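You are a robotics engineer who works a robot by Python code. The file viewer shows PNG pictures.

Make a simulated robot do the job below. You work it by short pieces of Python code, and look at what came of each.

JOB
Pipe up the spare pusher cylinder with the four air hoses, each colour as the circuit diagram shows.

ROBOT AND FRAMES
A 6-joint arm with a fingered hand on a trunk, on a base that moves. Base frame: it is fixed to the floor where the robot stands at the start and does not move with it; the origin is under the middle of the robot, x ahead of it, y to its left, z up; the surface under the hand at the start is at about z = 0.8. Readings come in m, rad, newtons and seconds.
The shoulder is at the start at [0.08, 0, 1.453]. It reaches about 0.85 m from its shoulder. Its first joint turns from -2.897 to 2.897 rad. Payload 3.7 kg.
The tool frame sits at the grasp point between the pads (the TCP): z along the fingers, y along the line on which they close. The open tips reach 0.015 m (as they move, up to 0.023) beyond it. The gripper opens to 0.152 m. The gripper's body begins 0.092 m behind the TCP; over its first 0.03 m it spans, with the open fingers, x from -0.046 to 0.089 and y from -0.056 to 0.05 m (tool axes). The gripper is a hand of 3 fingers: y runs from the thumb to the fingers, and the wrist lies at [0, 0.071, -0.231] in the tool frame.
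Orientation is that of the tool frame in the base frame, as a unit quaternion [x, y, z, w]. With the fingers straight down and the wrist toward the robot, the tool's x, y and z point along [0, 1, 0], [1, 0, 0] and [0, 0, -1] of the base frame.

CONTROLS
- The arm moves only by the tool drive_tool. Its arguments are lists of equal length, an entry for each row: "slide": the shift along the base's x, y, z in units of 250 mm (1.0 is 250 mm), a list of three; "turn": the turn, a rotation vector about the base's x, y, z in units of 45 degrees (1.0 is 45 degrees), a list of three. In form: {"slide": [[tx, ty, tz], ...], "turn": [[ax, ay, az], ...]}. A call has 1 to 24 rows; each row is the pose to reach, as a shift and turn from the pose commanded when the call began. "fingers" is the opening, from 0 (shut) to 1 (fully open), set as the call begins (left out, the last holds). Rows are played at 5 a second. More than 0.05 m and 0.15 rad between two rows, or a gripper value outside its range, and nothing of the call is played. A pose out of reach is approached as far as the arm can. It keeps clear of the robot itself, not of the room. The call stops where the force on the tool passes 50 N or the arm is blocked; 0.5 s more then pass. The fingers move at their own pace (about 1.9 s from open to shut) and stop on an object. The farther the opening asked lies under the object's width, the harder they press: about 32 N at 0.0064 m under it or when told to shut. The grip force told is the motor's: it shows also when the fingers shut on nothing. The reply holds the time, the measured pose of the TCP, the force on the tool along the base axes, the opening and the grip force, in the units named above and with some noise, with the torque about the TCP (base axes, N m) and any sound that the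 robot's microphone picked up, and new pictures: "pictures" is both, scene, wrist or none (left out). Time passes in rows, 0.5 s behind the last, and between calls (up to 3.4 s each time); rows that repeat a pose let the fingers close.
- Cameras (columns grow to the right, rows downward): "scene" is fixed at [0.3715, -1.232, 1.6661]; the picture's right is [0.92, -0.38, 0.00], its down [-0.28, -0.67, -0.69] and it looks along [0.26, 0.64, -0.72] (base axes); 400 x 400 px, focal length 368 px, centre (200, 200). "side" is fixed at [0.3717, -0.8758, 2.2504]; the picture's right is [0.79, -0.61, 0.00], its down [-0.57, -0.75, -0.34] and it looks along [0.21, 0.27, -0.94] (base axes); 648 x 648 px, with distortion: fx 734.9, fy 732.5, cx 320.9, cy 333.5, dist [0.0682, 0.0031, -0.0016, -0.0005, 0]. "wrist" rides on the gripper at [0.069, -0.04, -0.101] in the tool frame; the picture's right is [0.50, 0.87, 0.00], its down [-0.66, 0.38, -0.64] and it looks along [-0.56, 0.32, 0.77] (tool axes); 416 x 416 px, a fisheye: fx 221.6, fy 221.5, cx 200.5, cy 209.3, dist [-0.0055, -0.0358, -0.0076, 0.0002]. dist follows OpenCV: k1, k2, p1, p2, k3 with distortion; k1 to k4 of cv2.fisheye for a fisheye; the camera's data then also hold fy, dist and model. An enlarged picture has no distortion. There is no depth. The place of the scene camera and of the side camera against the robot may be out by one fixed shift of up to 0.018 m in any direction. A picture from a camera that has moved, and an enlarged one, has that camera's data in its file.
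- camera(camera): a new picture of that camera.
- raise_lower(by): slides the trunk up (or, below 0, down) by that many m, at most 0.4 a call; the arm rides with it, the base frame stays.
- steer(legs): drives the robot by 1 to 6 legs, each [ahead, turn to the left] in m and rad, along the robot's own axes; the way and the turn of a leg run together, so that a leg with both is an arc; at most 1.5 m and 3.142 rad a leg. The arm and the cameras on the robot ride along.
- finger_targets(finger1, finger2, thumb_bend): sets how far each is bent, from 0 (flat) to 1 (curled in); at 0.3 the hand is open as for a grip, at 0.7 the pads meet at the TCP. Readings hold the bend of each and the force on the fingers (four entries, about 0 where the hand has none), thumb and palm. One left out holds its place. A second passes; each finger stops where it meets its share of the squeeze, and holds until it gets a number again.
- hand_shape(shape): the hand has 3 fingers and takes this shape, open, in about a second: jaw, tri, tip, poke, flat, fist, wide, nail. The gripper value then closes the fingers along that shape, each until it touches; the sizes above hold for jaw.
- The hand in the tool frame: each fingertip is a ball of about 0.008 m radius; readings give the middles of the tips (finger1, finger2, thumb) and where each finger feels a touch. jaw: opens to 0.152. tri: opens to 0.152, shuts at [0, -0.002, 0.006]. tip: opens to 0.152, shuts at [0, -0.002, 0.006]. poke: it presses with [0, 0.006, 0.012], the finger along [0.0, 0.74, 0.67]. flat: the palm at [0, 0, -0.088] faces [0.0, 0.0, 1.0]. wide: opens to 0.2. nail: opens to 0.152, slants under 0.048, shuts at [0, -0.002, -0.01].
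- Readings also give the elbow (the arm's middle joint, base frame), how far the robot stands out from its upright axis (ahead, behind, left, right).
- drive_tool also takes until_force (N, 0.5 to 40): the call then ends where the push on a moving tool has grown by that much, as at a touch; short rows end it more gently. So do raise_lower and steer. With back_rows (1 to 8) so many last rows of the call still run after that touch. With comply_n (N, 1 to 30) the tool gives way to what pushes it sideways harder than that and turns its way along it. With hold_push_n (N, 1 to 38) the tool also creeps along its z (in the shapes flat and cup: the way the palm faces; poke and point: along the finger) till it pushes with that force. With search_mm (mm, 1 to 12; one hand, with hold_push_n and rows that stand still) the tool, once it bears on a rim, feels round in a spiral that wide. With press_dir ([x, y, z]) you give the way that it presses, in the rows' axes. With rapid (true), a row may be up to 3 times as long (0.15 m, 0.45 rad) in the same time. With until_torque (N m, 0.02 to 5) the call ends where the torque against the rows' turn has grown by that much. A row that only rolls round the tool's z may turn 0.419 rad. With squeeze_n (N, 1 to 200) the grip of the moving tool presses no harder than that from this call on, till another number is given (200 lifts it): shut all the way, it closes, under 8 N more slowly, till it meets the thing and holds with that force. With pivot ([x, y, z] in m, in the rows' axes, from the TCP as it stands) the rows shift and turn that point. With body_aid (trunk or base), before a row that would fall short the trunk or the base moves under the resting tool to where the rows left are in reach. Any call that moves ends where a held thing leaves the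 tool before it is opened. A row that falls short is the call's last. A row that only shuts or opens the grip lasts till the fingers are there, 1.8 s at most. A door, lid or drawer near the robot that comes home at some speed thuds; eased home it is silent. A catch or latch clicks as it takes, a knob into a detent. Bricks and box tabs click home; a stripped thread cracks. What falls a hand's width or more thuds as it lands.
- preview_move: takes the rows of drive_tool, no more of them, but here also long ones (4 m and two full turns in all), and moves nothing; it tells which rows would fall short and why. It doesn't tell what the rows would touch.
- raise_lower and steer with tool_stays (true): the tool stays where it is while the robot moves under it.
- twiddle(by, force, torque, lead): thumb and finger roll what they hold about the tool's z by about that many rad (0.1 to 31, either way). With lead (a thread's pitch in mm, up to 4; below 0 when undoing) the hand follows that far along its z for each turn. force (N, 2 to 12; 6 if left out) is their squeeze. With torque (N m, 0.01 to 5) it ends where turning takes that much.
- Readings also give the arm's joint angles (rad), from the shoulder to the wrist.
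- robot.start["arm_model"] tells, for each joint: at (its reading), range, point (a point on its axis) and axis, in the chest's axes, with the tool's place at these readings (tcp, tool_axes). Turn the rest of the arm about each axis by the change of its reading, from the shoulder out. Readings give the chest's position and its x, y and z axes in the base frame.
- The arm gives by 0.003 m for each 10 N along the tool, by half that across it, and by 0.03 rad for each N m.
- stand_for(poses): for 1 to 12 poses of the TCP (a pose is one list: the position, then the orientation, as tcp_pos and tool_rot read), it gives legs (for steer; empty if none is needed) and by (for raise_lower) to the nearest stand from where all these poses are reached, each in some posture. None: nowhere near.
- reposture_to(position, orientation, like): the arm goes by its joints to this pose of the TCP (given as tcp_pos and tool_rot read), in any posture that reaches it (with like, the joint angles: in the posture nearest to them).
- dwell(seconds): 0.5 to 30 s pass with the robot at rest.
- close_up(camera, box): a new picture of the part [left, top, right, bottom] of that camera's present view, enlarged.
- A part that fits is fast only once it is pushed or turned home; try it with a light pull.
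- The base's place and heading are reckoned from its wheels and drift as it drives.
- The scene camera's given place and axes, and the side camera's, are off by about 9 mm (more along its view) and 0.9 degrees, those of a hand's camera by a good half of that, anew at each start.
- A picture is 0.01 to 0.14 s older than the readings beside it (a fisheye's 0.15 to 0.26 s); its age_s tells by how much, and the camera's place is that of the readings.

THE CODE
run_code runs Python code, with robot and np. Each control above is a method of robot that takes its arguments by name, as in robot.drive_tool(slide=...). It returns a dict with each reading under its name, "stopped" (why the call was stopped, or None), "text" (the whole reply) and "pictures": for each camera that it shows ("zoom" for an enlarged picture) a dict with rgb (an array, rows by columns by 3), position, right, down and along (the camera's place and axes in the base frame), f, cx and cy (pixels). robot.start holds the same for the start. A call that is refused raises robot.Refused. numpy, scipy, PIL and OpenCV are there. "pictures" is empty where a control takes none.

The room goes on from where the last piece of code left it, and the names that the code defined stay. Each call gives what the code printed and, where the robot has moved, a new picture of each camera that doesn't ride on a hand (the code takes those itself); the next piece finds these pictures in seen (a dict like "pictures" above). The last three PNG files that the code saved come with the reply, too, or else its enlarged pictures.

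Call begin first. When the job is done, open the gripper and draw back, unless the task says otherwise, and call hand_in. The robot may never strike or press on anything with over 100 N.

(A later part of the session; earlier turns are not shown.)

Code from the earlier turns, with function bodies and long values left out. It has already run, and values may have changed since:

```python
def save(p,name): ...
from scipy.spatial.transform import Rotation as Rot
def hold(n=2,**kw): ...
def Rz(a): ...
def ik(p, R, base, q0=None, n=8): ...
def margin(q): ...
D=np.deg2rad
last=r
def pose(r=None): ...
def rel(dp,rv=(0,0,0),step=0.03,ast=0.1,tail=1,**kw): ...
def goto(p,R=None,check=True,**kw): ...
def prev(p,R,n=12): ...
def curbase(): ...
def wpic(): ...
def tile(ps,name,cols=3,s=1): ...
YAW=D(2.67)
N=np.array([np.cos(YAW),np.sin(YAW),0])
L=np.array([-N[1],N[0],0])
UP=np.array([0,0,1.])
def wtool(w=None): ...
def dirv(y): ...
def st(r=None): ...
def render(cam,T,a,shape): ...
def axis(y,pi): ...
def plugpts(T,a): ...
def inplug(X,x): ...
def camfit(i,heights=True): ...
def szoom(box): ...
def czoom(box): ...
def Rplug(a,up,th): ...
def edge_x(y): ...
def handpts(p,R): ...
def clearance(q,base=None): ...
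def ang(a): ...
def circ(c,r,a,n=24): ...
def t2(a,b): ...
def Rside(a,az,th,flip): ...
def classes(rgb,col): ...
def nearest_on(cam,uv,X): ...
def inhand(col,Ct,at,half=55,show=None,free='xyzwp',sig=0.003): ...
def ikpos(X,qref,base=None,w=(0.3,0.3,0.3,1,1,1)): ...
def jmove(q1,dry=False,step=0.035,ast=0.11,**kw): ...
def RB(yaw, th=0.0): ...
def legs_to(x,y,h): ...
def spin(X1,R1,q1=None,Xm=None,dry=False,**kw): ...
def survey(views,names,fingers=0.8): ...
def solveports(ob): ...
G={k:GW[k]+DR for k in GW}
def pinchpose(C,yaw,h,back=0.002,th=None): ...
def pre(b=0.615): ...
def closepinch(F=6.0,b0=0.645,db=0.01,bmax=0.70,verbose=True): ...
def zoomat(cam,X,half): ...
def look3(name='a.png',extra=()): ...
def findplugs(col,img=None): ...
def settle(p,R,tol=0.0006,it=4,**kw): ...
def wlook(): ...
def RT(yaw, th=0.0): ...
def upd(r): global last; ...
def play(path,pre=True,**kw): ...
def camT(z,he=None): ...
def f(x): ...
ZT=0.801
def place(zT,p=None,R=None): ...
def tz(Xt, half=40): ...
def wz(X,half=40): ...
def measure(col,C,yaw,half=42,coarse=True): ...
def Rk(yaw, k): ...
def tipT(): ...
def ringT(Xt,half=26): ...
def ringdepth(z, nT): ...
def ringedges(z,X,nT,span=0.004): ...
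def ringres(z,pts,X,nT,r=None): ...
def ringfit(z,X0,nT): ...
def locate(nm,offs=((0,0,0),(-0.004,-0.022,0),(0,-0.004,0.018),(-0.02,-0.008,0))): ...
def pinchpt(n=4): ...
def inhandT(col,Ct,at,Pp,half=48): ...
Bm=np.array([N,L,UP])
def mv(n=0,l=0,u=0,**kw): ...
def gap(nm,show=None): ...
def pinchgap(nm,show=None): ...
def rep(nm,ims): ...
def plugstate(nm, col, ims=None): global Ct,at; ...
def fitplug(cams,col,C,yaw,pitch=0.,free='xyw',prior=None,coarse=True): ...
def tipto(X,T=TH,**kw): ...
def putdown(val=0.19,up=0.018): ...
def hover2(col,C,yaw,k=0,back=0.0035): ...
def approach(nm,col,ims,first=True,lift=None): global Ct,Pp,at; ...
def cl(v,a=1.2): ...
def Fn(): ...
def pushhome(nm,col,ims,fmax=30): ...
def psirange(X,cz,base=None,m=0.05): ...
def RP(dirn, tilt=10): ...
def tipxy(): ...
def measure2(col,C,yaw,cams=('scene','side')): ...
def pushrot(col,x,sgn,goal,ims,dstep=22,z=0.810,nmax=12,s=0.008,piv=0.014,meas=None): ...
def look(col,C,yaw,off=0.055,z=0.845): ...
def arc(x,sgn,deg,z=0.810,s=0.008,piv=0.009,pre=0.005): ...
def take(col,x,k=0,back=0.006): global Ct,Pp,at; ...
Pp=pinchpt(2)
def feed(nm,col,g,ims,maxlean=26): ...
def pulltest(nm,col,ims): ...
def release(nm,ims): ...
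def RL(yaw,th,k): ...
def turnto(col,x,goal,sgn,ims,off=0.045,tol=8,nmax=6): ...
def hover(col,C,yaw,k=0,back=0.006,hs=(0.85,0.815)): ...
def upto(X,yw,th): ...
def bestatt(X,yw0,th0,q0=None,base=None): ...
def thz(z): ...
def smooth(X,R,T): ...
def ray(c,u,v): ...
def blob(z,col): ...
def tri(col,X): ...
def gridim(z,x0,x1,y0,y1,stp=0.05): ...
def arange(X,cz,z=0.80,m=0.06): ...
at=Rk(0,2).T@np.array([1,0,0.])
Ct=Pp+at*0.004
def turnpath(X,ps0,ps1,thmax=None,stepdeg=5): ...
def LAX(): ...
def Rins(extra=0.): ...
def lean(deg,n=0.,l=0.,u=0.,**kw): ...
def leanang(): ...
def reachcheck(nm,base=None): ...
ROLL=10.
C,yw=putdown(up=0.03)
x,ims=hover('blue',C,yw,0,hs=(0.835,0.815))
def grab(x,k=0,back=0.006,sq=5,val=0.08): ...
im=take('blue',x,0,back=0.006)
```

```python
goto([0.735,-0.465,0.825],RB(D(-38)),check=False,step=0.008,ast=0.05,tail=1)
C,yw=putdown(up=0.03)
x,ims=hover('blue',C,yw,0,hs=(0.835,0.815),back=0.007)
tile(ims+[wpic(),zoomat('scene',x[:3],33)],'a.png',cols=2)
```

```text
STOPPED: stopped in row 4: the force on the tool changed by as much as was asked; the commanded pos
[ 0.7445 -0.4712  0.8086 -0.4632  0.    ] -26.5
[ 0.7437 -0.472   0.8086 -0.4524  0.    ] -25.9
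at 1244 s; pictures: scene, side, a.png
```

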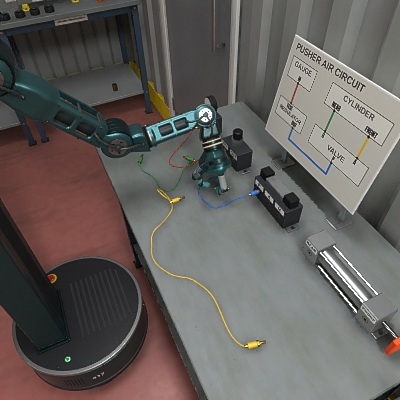

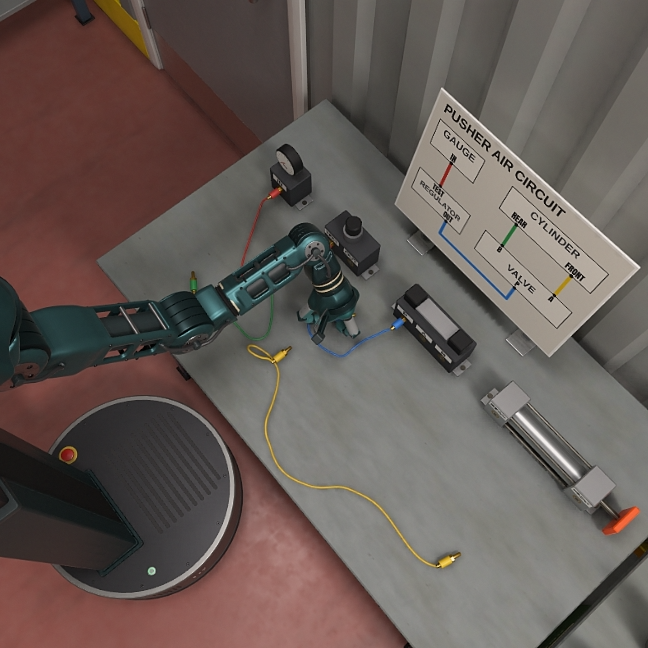

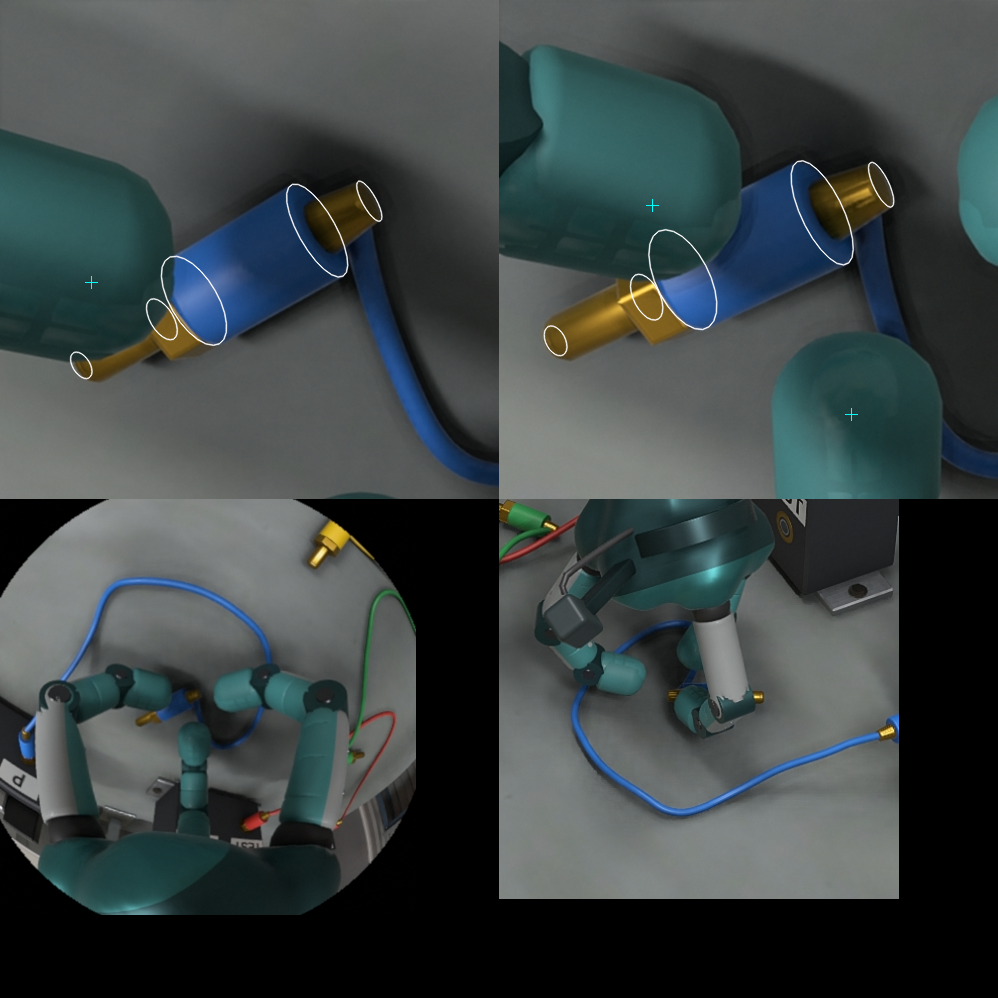

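```python
x2=x.copy();x2[3]-=D(8);x2[:3]=x[:3]-dirv(x[3])*0.007+dirv(x2[3])*0.007
im=take('blue',x2,0,back=0.007)
tile([im,wpic()],'a.png',cols=3)
```

```text
STOPPED: stopped in row 3: the force on the tool changed by as much as was asked; the commanded pos
p [0.7321, -0.4651, 0.8008] F [-0.17, 0.02, 1.74] T [0.04, -0.03, 0.04] grip 0.0 bend [0.68, 0.69, 0.54] ff [0.0, 0.1, 0.0, 0.1, 0.0, 0.0] 
  tips [[0.0204, 0.0114, -0.0097], [-0.0192, 0.0112, -0.0102], [-0.0002, -0.0234, -0.0104]] touch None
tilt [ 0.1 -0. ]
p [0.7325, -0.4651, 0.8009] F [1.01, 0.24, 2.78] T [-0.01, -0.03, -0.01] grip 5.4 bend [0.74, 0.72, 0.58] ff [0.9, 2.6, 0.0, 0.0, 4.6, 0.0] 
  tips [[0.0094, 0.0062, -0.0123], [-0.0139, 0.0081, -0.011], [0.0006, -0.0169, -0.0101]] touch [[0.0058, -0.0015, -0.0074], [-0.0129, 0.0021, -0.0085], [-0.0023, -0.0113, -0.0081]]
p [0.7315, -0.4641, 0.8296] F [0.2, 0.6, 0.1] T [0.0, -0.01, -0.02] grip 4.2 bend [0.74, 0.72, 0.58] ff [0.6, 2.7, 0.1, 0.0, 2.8, 0.0] 
  tips [[0.0085, 0.0045, -0.0111], [-0.0138, 0.0088, -0.0101], [0.0001, -0.016, -0.0094]] touch [[0.0043, 0.0016, -0.008], [-0.0122, 0.0008, -0.0069], [-0.0023, -0.01, -0.0077]]
pinch at s=39.1 mm, off-axis [-0.1   0.39 -0.56]
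in hand [13.029   2.3702]
at 1253 s; pictures: scene, side, a.png
```

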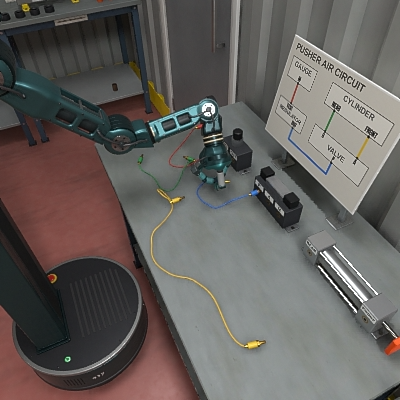

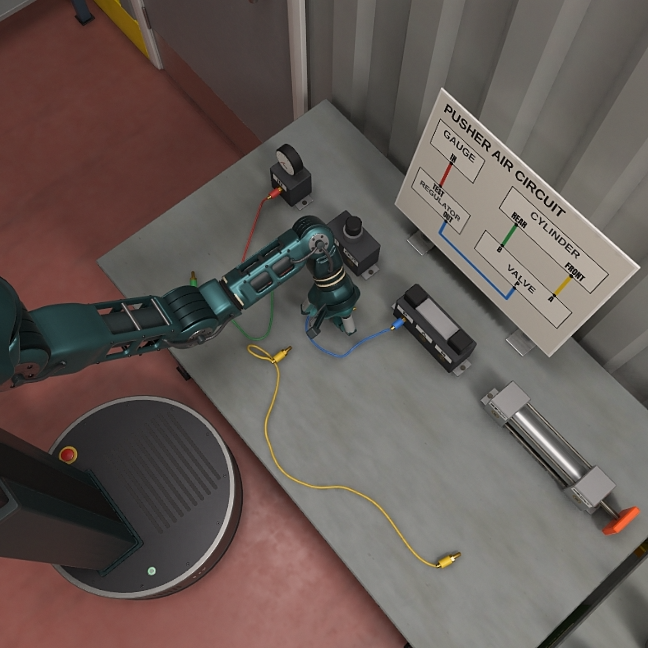

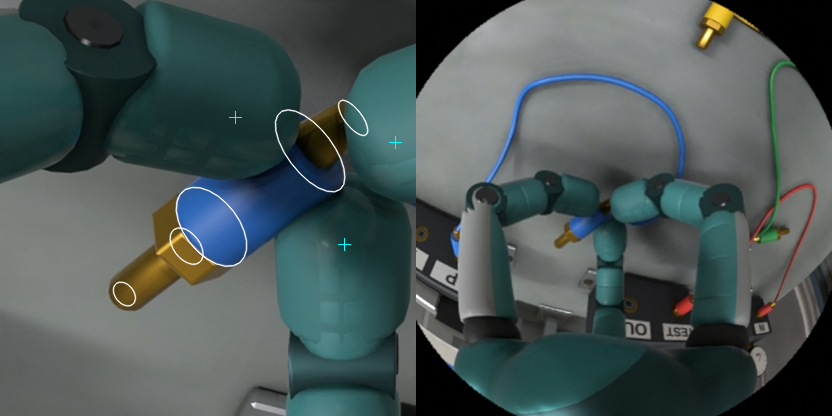

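```python
upd(robot.raise_lower(by=0.06));print(curbase())
way=[((0.71,-0.50,0.98),-20,32),((0.67,-0.52,1.09),-20,58),((0.60,-0.54,0.98),-20,34),((0.575,-0.53,0.90),-15,18),((0.63,-0.50,0.85),-5,8),((0.735,-0.47,0.825),-5,0)]
q0=np.array(last['joint angles']);okk=True
for X,yw,th in way:
    s=ik(X,RB(D(yw),D(th)),curbase(),q0=q0,n=1)
    print(X,[(q.round(2).tolist(),round(margin(q),2),clearance(q)) for q in s])
    if s: q0=s[0]
    else: okk=False
if okk:
    ims=[]
    for X,yw,th in way:
        t=prev(X,RB(D(yw),D(th)))
        if 'every row' not in t: print(t);break
        smooth(X,RB(D(yw),D(th)),2);ims.append(zoomat('scene',np.array([0.66,-0.53,0.9]),66))
    tile(ims,'a.png');save(wpic(),'b.png')
```

```text
(0.1536, -0.3641, np.float64(0.03180517923051849), 1.3515)
(0.71, -0.5, 0.98) [([0.11, 0.27, 0.0, 1.93, -0.81, -1.44, -1.86], np.float64(0.57), (np.float64(0.15), np.float64(0.167)))]
(0.67, -0.52, 1.09) [([0.14, 0.06, 0.0, 2.34, -0.9, -1.21, -1.74], np.float64(0.22), (np.float64(0.243), np.float64(0.181)))]
(0.6, -0.54, 0.98) [([0.31, -0.03, 0.0, 2.3, -0.67, -1.37, -2.0], np.float64(0.27), (np.float64(0.149), np.float64(0.196)))]
(0.575, -0.53, 0.9) [([0.34, -0.03, 0.0, 2.12, -0.57, -1.39, -2.14], np.float64(0.45), (np.float64(0.082), np.float64(0.186)))]
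(0.63, -0.5, 0.85) [([0.24, 0.15, 0.0, 1.77, -0.54, -1.35, -2.21], np.float64(0.66), (np.float64(0.034), np.float64(0.163)))]
(0.735, -0.47, 0.825) [([0.13, 0.56, 0.0, 1.05, -0.62, -1.27, -2.02], np.float64(0.74), (np.float64(0.009), np.float64(0.18)))]
at 1268 s; pictures: scene, side, a.png, b.png
```

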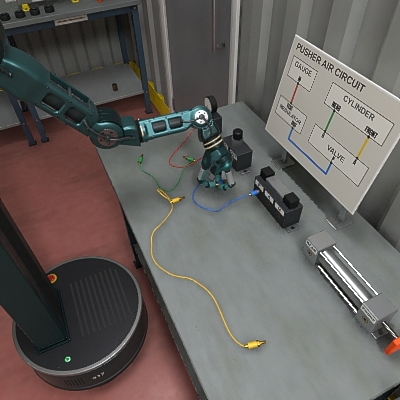

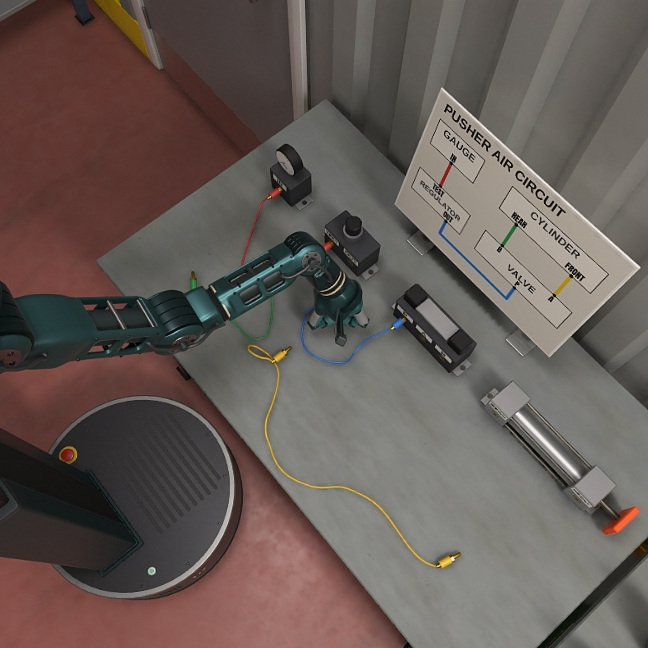

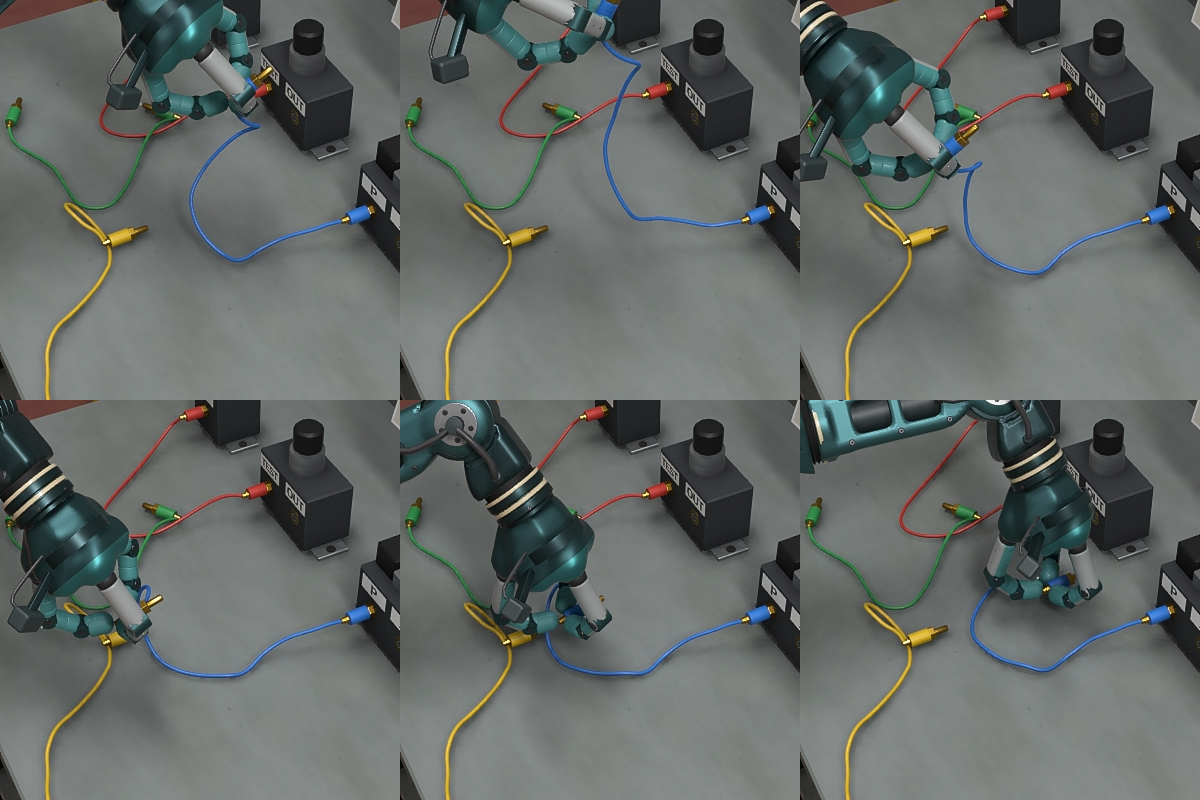

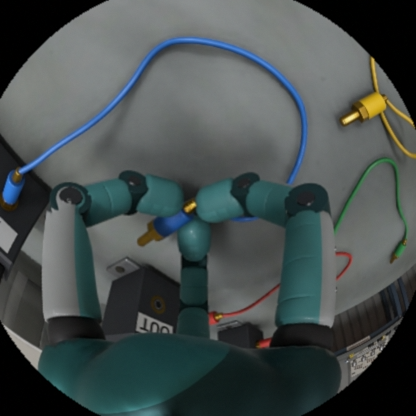

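```python
upd(robot.raise_lower(by=-0.05,tool_stays=True))
smooth([0.75,-0.475,0.822],RB(D(-5)),1)
C,yw=putdown(up=0.03)
x,ims=hover('blue',C,yw,0,hs=(0.84,0.82),back=0.007)
tile(ims+[wpic(),zoomat('scene',x[:3],33)],'a.png',cols=2)
```

```text
STOPPED: stopped in row 3: the force on the tool changed by as much as was asked; the commanded pos
[ 0.7631 -0.4779  0.8086  0.1553  0.    ] 8.9
[ 0.7644 -0.4788  0.8086  0.1807  0.    ] 10.4
at 1281 s; pictures: scene, side, a.png
```

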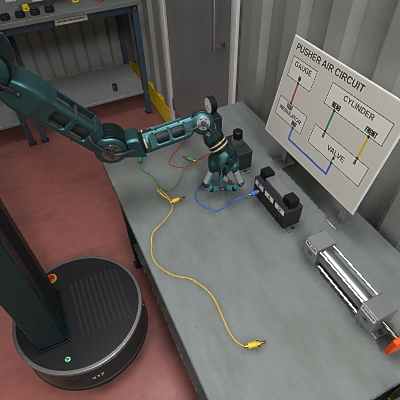

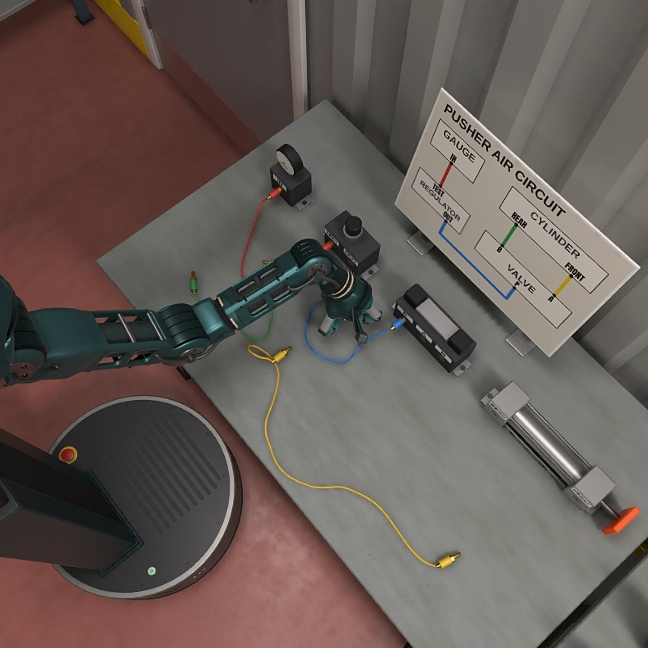

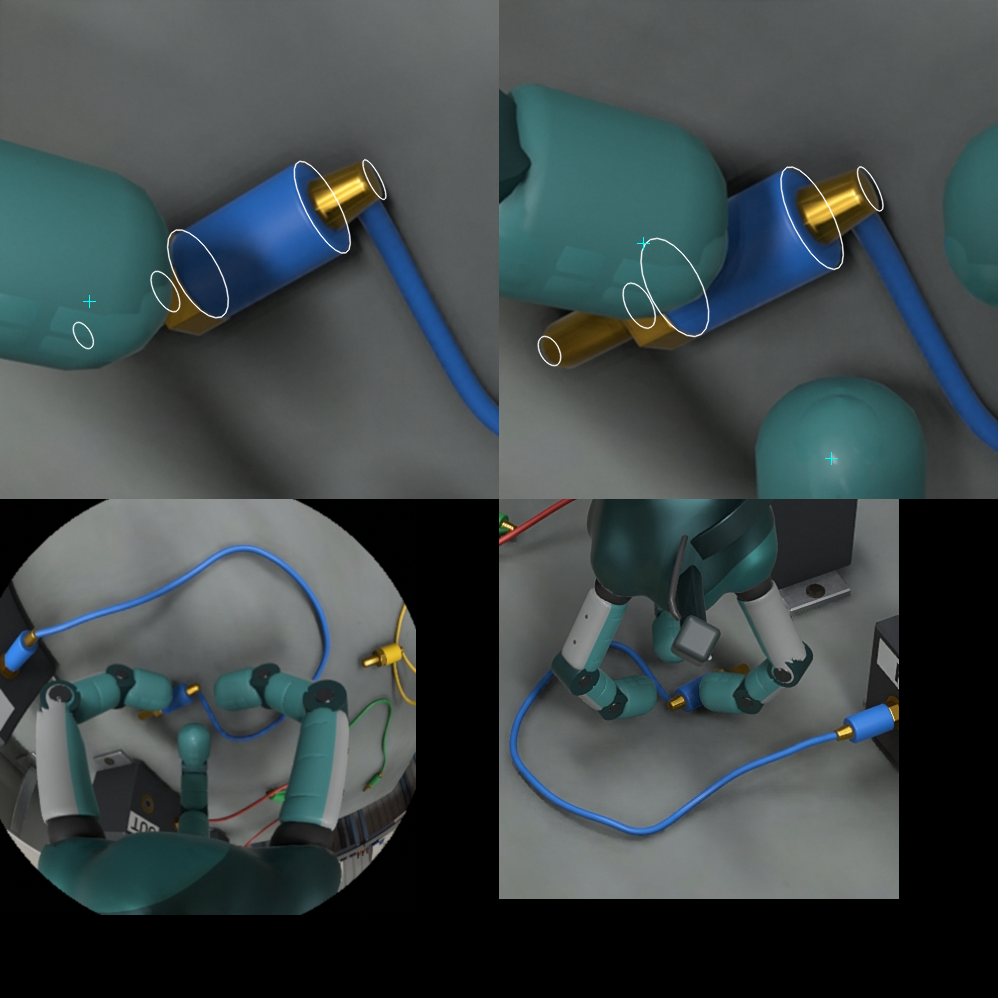

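```python
x2=x.copy();x2[3]+=D(4);x2[:3]=x[:3]-dirv(x[3])*0.0075+dirv(x2[3])*0.0075
im=take('blue',x2,0,back=0.0075)
tile([im,wpic()],'a.png',cols=3)
```

```text
STOPPED: stopped in row 6: the force on the tool changed by as much as was asked; the commanded pos
p [0.749, -0.4819, 0.7982] F [0.07, 0.16, 2.71] T [-0.01, 0.02, 0.01] grip 0.1 bend [0.68, 0.68, 0.54] ff [1.9, 0.0, 0.1, 0.0, 0.1, 0.0] 
  tips [[0.0198, 0.0113, -0.01], [-0.0196, 0.0105, -0.0099], [0.0006, -0.0225, -0.0105]] touch [[0.0186, 0.0109, -0.002], None, [-0.0003, -0.022, -0.0019]]
tilt [0.4 0. ]
p [0.7492, -0.4822, 0.7974] F [0.53, 0.15, 2.47] T [0.02, -0.01, -0.01] grip 5.1 bend [0.73, 0.72, 0.58] ff [1.5, 5.8, 0.0, 0.0, 6.6, 0.0] 
  tips [[0.0116, 0.0069, -0.0124], [-0.0138, 0.008, -0.0115], [0.0001, -0.0164, -0.0106]] touch [[0.0055, 0.0032, -0.0114], [-0.0123, 0.004, -0.0079], [-0.0004, -0.0113, -0.0077]]
p [0.7502, -0.482, 0.826] F [0.4, 0.1, -0.7] T [-0.01, -0.03, 0.03] grip 2.9 bend [0.73, 0.72, 0.58] ff [0.9, 2.9, 0.1, 0.0, 3.4, 0.0] 
  tips [[0.0118, 0.0072, -0.0113], [-0.0143, 0.0085, -0.0105], [-0.0007, -0.0153, -0.0103]] touch [[0.0045, 0.0035, -0.012], [-0.0127, 0.0018, -0.0103], [-0.0031, -0.0103, -0.0101]]
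pinch at s=36.7 mm, off-axis [-0.18  0.45 -0.48]
in hand [11.0919 -2.3904]
at 1290 s; pictures: scene, side, a.png
```

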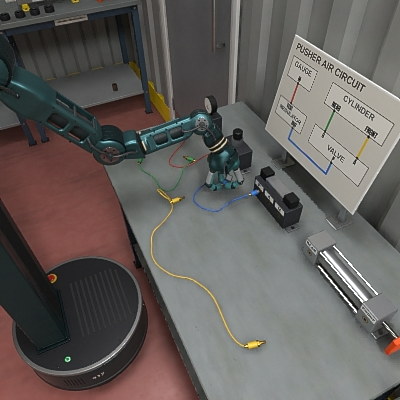

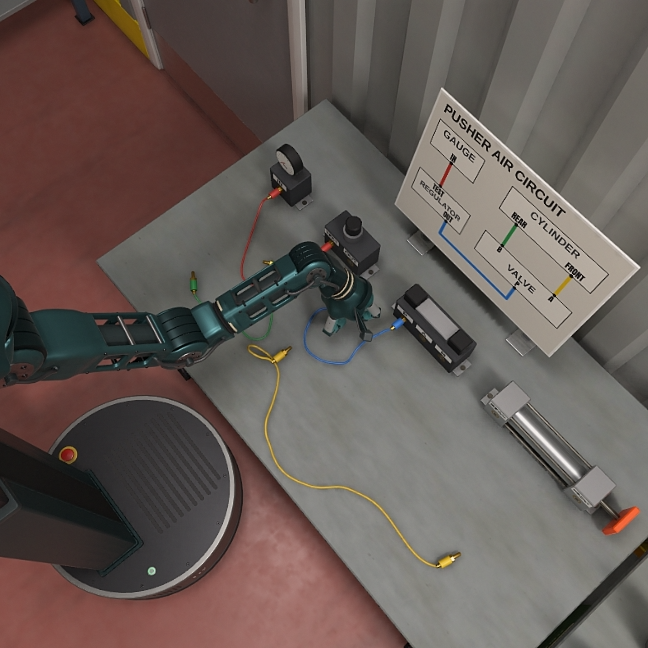

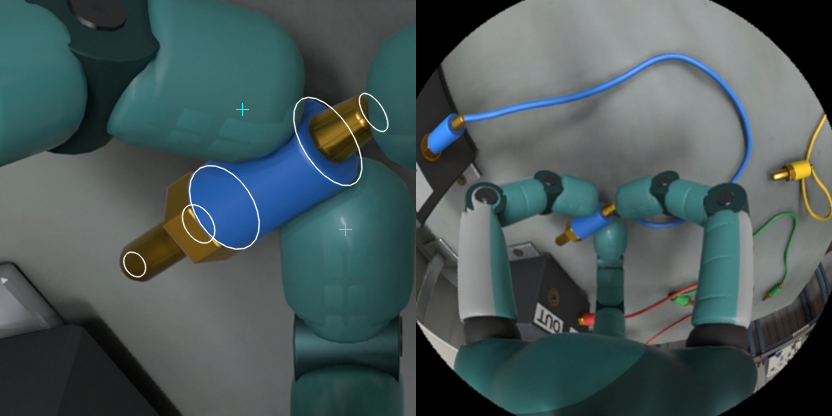

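```python
upd(hold(3,fingers=0.075,squeeze_n=6.5));st()
upd(robot.raise_lower(by=0.05))
way=[((0.73,-0.50,0.99),-20,34),((0.71,-0.53,1.13),-28,62),((0.70,-0.54,1.19),-28,70)]
for X,yw,th in way:
    t=prev(X,RB(D(yw),D(th)))
    if 'every row' not in t: print(t);break
    smooth(X,RB(D(yw),D(th)),2)
ims=[zoomat('scene',np.array([0.74,-0.55,1.02]),80)]
print(prev((0.69,-0.54,1.27),RB(D(-28),D(74)))[:100])
for i in range(8):
    r=rel((-0.002,0,0.008),step=0.002,tail=3,until_force=1.5);upd(robot.dwell(seconds=1));print(last['tcp_pos'],last['mean force'],last['finger forces'])
    if r['stopped'] or r['short'] or last['mean force'][2]<-1.1: break
ims+=[zoomat('scene',np.array([0.74,-0.55,1.04]),80),wpic()]
tile(ims,'a.png')
```

```text
p [0.7502, -0.4822, 0.8258] F [-0.03, 0.18, -0.16] T [0.03, -0.01, -0.02] grip 4.4 bend [0.73, 0.72, 0.58] ff [1.5, 4.0, 0.0, 0.0, 4.5, 0.1] 
  tips [[0.0109, 0.005, -0.0107], [-0.0143, 0.0085, -0.0105], [-0.0007, -0.0153, -0.0103]] touch [[0.0046, 0.0027, -0.0116], [-0.0106, 0.0023, -0.0098], [-0.0027, -0.0098, -0.0102]]
every row is in reach
fingertips at the last pose, as now bent (base frame): [[0.676, -0.533, 1.261]
[0.6984, -0.5399, 1.1998] [0.5, -0.01, -0.72] [1.0, 4.5, 0.1, 0.1, 5.3, 0.1]
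STOPPED: stopped in row 8: the force on the tool changed by as much as was asked; the commanded pos
[0.6982, -0.5399, 1.2058] [0.62, -0.03, -2.09] [1.2, 5.5, 0.0, 0.0, 6.5, 0.0]
at 1306 s; pictures: scene, side, a.png
```

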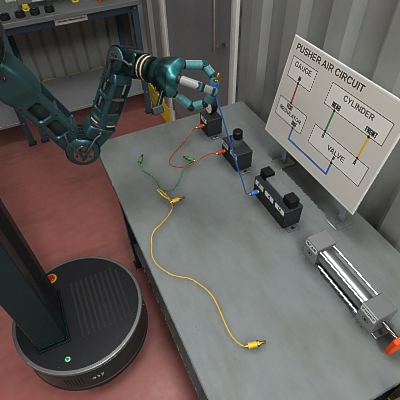

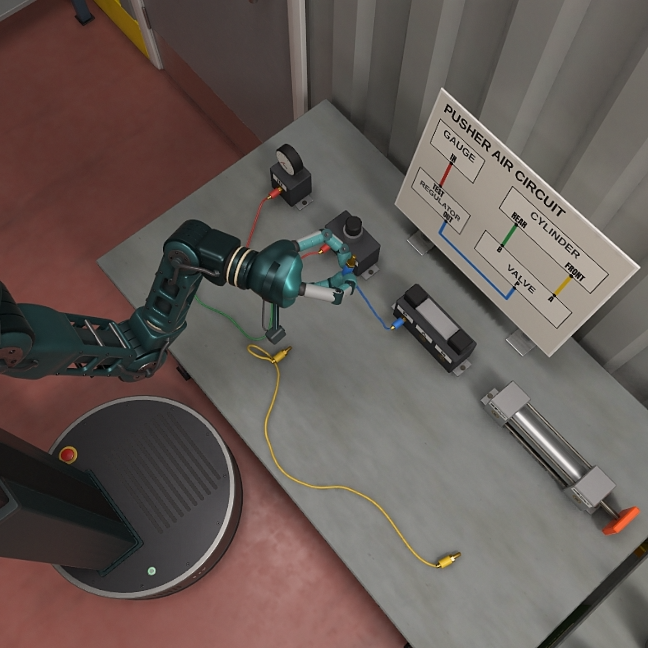

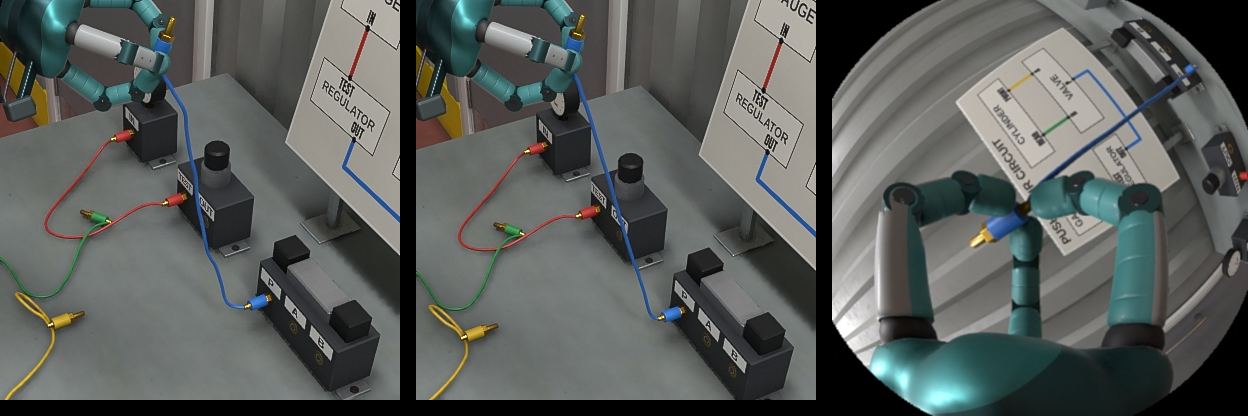

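```python
way=[((0.70,-0.52,1.13),-10,58),((0.69,-0.48,1.01),12,36),((0.70,-0.45,0.90),25,14),((0.725,-0.44,0.835),28,0)]
ims=[]
for X,yw,th in way:
    t=prev(X,RB(D(yw),D(th)))
    if 'every row' not in t: print(t);break
    smooth(X,RB(D(yw),D(th)),2);ims.append(zoomat('scene',np.array([0.70,-0.52,0.92]),66))
Pp=pinchpt(3);Ct,at,im=inhandT('blue',Ct,at,Pp);print('in hand',np.rad2deg(ang(RB(0)@at)));st()
tile(ims+[im,wpic()],'a.png')
```

```text
pinch at s=37.8 mm, off-axis [-0.22  0.49 -0.67]
in hand [ 9.1041 -2.3452]
p [0.7254, -0.4412, 0.8351] F [0.37, 0.36, -0.07] T [-0.02, 0.02, 0.0] grip 3.6 bend [0.73, 0.72, 0.59] ff [1.7, 3.8, 0.0, 0.0, 4.4, 0.0] 
  tips [[0.011, 0.006, -0.0111], [-0.0136, 0.0085, -0.0088], [0.0003, -0.0149, -0.0088]] touch [[0.0046, 0.0033, -0.0095], [-0.0105, 0.0015, -0.0089], [-0.0023, -0.0092, -0.009]]
at 1316 s; pictures: scene, side, a.png
```

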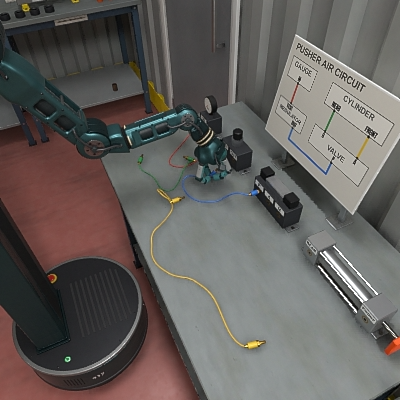

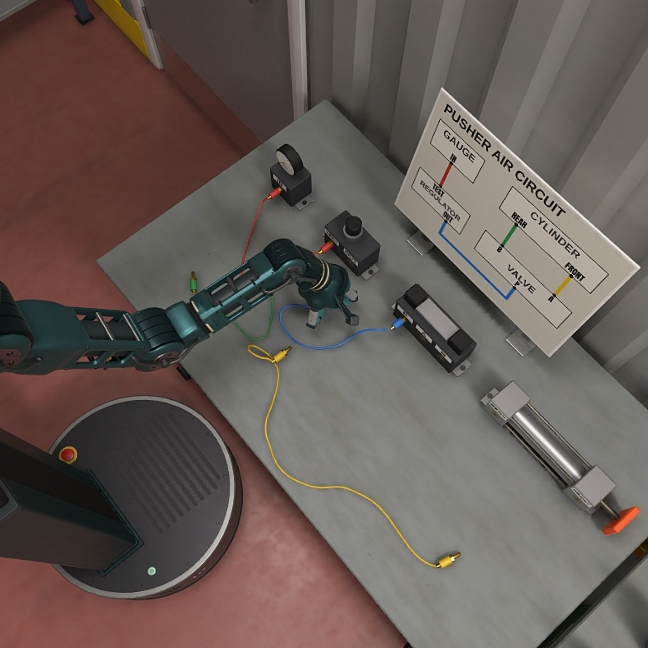

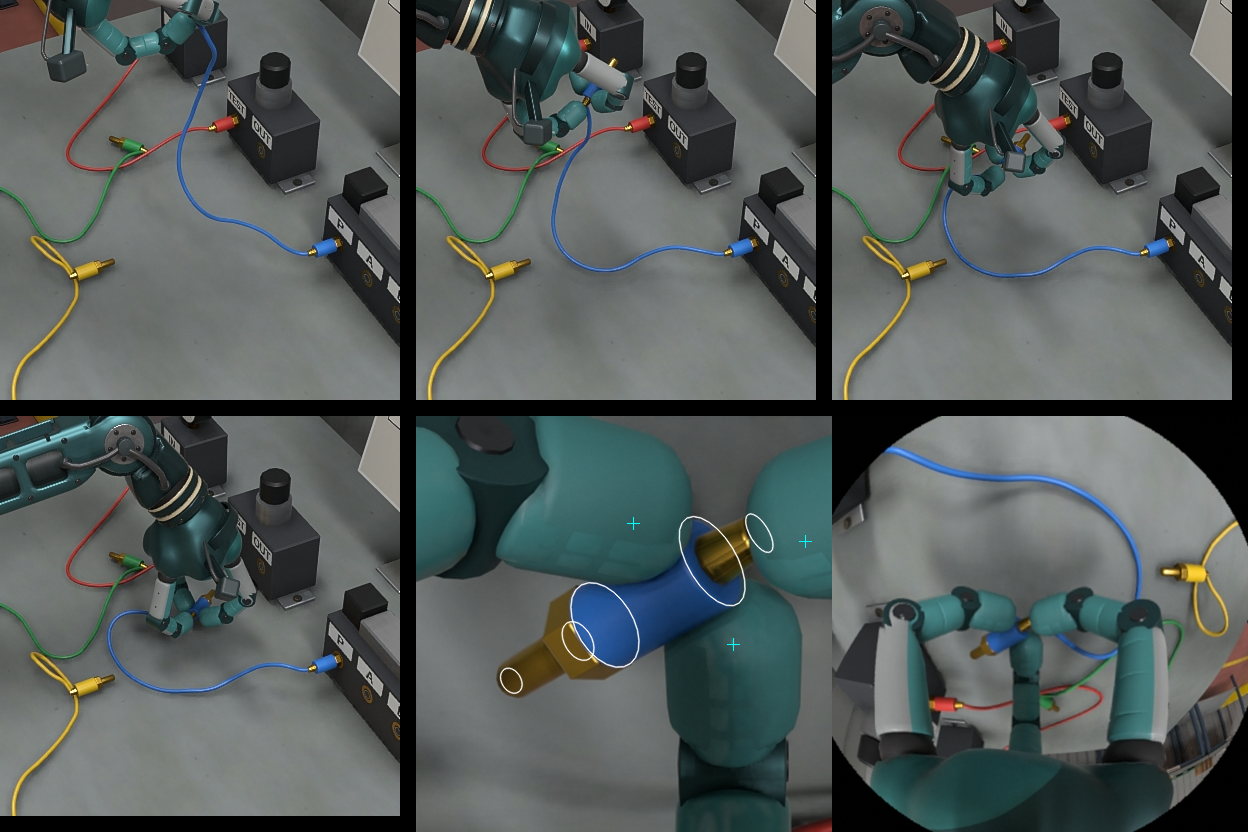

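```python
upd(robot.raise_lower(by=-0.055,tool_stays=True));upd(hold(2,fingers=0.08,squeeze_n=5))
smooth([0.745,-0.46,0.822],RB(D(3)),1.6)
C,yw=putdown(up=0.03)
x,ims=hover('blue',C,yw,0,hs=(0.838,0.817),back=0.006)
tile(ims+[wpic(),zoomat('scene',x[:3],33)],'a.png',cols=2)
```

```text
STOPPED: stopped in row 4: the force on the tool changed by as much as was asked; the commanded pos
[ 0.7592 -0.4605  0.8086 -0.0805  0.    ] -4.6
[ 0.7572 -0.4591  0.8086 -0.0638  0.    ] -3.7
at 1331 s; pictures: scene, side, a.png
```

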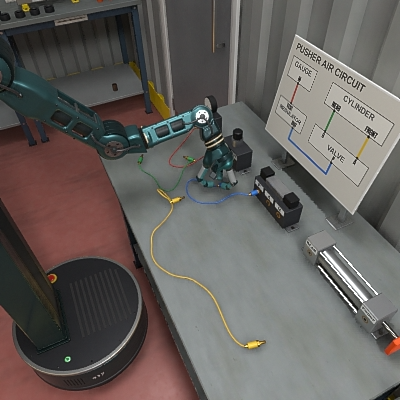

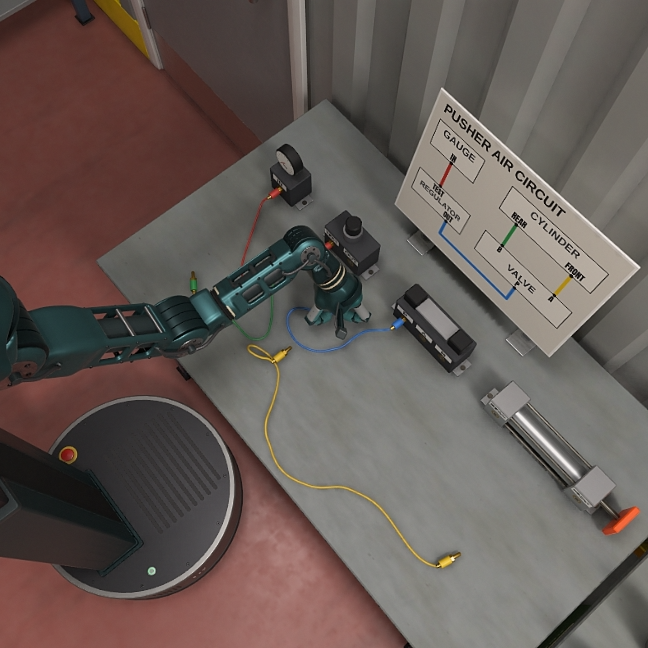

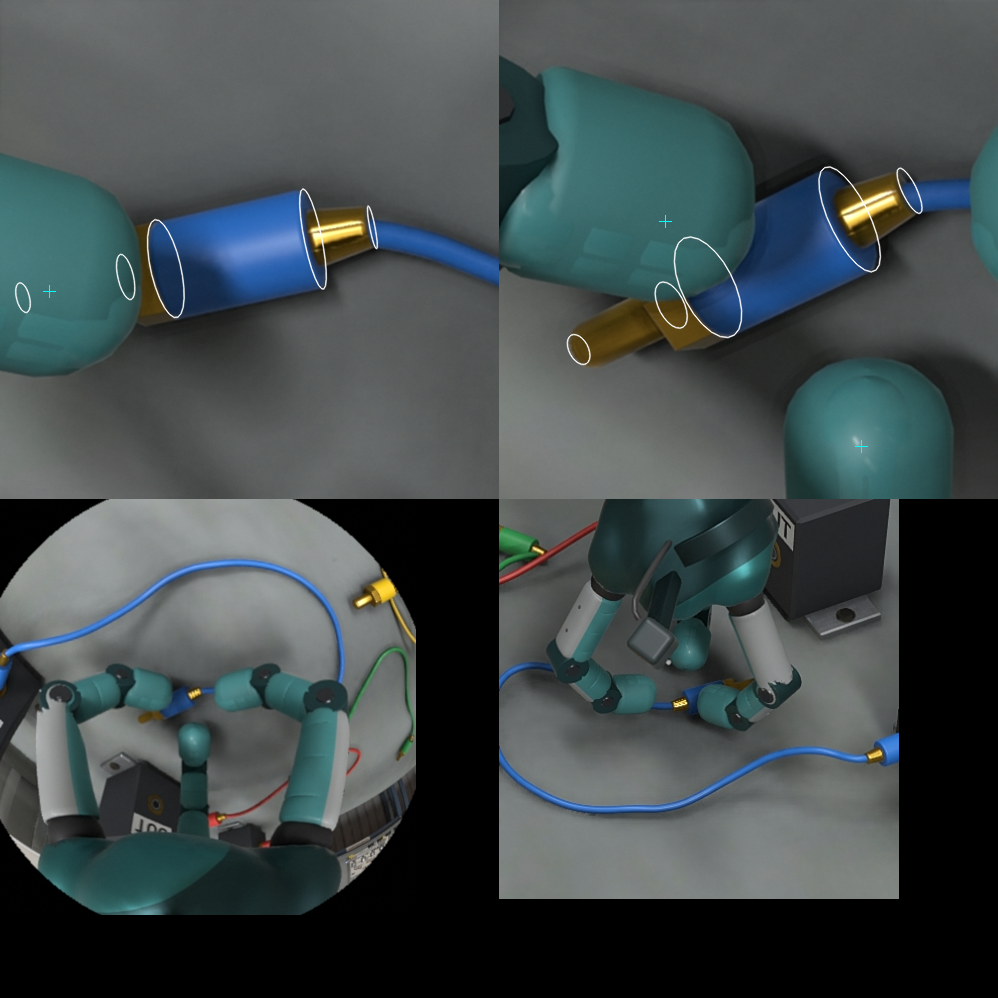

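```python
im=take('blue',x,0,back=0.0058)
tile([im,wpic()],'a.png',cols=3)
```

```text
STOPPED: stopped in row 6: the force on the tool changed by as much as was asked; the commanded pos
p [0.7441, -0.4597, 0.798] F [-0.23, 0.28, 2.33] T [0.02, -0.03, 0.01] grip 0.1 bend [0.68, 0.68, 0.54] ff [0.9, 1.8, 0.1, 0.1, 0.7, 0.0] 
  tips [[0.02, 0.0109, -0.0101], [-0.0187, 0.0109, -0.0101], [-0.0002, -0.0225, -0.0107]] touch [[0.0206, 0.0111, -0.0024], [-0.0194, 0.011, -0.0014], [-0.0003, -0.0235, -0.0022]]
tilt [0.1 0. ]
p [0.7435, -0.4596, 0.7964] F [0.46, 0.01, 2.73] T [-0.06, -0.04, 0.01] grip 4.8 bend [0.74, 0.72, 0.58] ff [0.5, 5.8, 0.0, 0.1, 7.1, 0.1] 
  tips [[0.011, 0.0061, -0.0124], [-0.0138, 0.0068, -0.0113], [-0.0009, -0.0158, -0.0114]] touch [[0.0035, 0.003, -0.0117], [-0.0111, 0.0028, -0.0093], [-0.0023, -0.012, -0.009]]
p [0.7436, -0.4593, 0.8264] F [0.1, -0.2, -0.4] T [-0.01, 0.0, 0.0] grip 5.2 bend [0.74, 0.72, 0.58] ff [0.5, 4.4, 0.0, 0.0, 4.6, 0.0] 
  tips [[0.011, 0.0061, -0.0124], [-0.0131, 0.0068, -0.0105], [-0.0007, -0.0165, -0.0095]] touch [[0.0039, 0.0034, -0.0117], [-0.0098, 0.0018, -0.0098], [-0.0022, -0.0099, -0.0102]]
pinch at s=38.6 mm, off-axis [-0.26  0.48 -0.57]
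in hand [ 3.8133 -1.9647]
at 1339 s; pictures: scene, side, a.png
```

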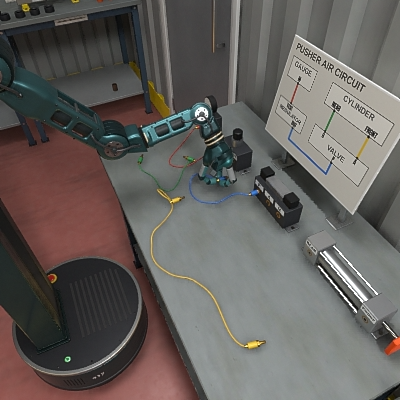

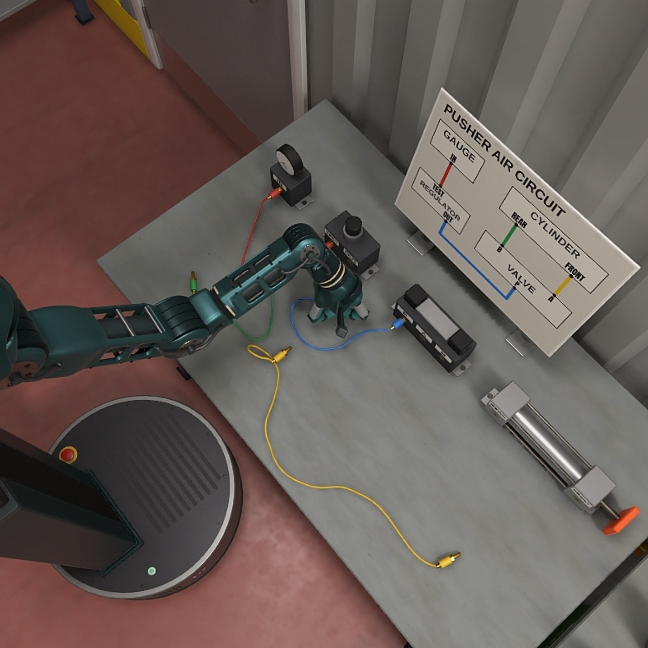

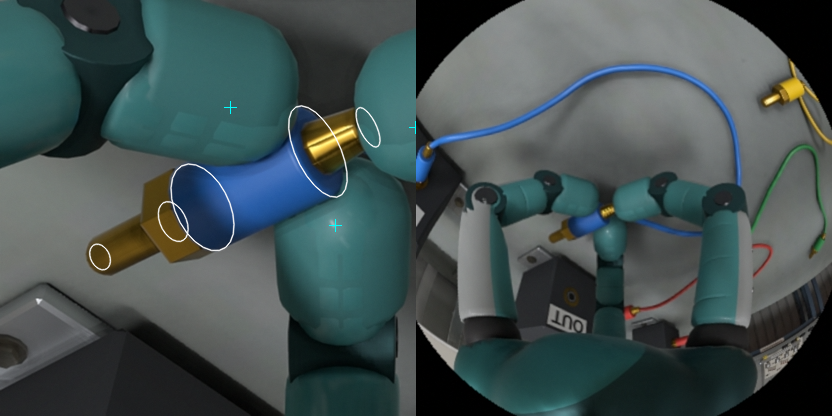

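```python
EL,EY=2.5,2.5
def Rins(extra=None):
    R=RB(YAW);a=R@at;y,pi_=ang(a)
    R=Rz(YAW-y)@R;R=Rot.from_rotvec(np.cross(N,UP)*(-pi_+D(EL))).as_matrix()@R
    return Rot.from_rotvec(N*D(ROLL)).as_matrix()@Rz(D(EY))@R
def approach(nm,col,ims,first=True,start=0.022):
    global Ct,at,Pp
    if first:
        Ri=Rins();p1=G[nm]-N*start-Ri@tipT()
        r=goto(p1,Ri,check=False,step=0.004,ast=0.05,tail=3,until_force=3)
        if r['stopped'] or r['short']: return None
        Pp=pinchpt(2);Ct,at,im=inhandT(col,Ct,at,Pp);ims.append(im)
        p,R=pose();print('axis',np.round(np.rad2deg(Bm@R@at)[1:],1),'lean',round(leanang(),1))
        Ri=Rins()
        if Rot.from_matrix(Ri@R.T).magnitude()>D(2.5): goto(G[nm]-N*start-Ri@tipT(),Ri,check=False,step=0.008,ast=0.05,tail=3)
    for d in (9,4,3,3,3):
        g=gap(nm,ims);print('gap',np.round(g,1),np.round(Fn(),1))
        if d==3 and g[0]<4.5 and np.hypot(g[1],g[2])<0.6: break
        mv(g[0]-d,g[1],g[2],step=0.003,tail=3)
    return g
ROLL=12.;ims=[]
Ri=Rins();goto(G['OUT']-N*0.035+UP*0.015-L*0.015-Ri@tipT(),Ri,check=False,step=0.008,ast=0.05,tail=0)
g=approach('OUT','blue',ims);st()
tile(ims+[wpic()],'a.png',cols=3);save(zoomat('side',G['OUT']-N*0.02+L*0.03,40),'b.png')
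```

```text
pinch at s=39.1 mm, off-axis [-0.27  0.49 -0.73]
axis [1.3 3.4] lean 4.7
gap [20.7 -1.3 -2.3] [ 0.   0.3 -0.1]
gap [ 9.4 -0.3 -0.7] [ 0.   0.3 -0.1]
gap [ 3.7  0.4 -0.2] [ 0.1 -0.3 -0.6]
p [0.7795, -0.3989, 0.8291] F [0.15, -0.3, -0.59] T [-0.02, 0.01, -0.02] grip 4.3 bend [0.74, 0.72, 0.58] ff [0.5, 4.3, 0.0, 0.0, 4.4, 0.0] 
  tips [[0.011, 0.0061, -0.0124], [-0.0131, 0.0068, -0.0105], [-0.0007, -0.0165, -0.0095]] touch [[0.0039, 0.0037, -0.0121], [-0.01, 0.0029, -0.0097], [-0.0032, -0.0101, -0.0096]]
at 1347 s; pictures: scene, side, a.png, b.png
```

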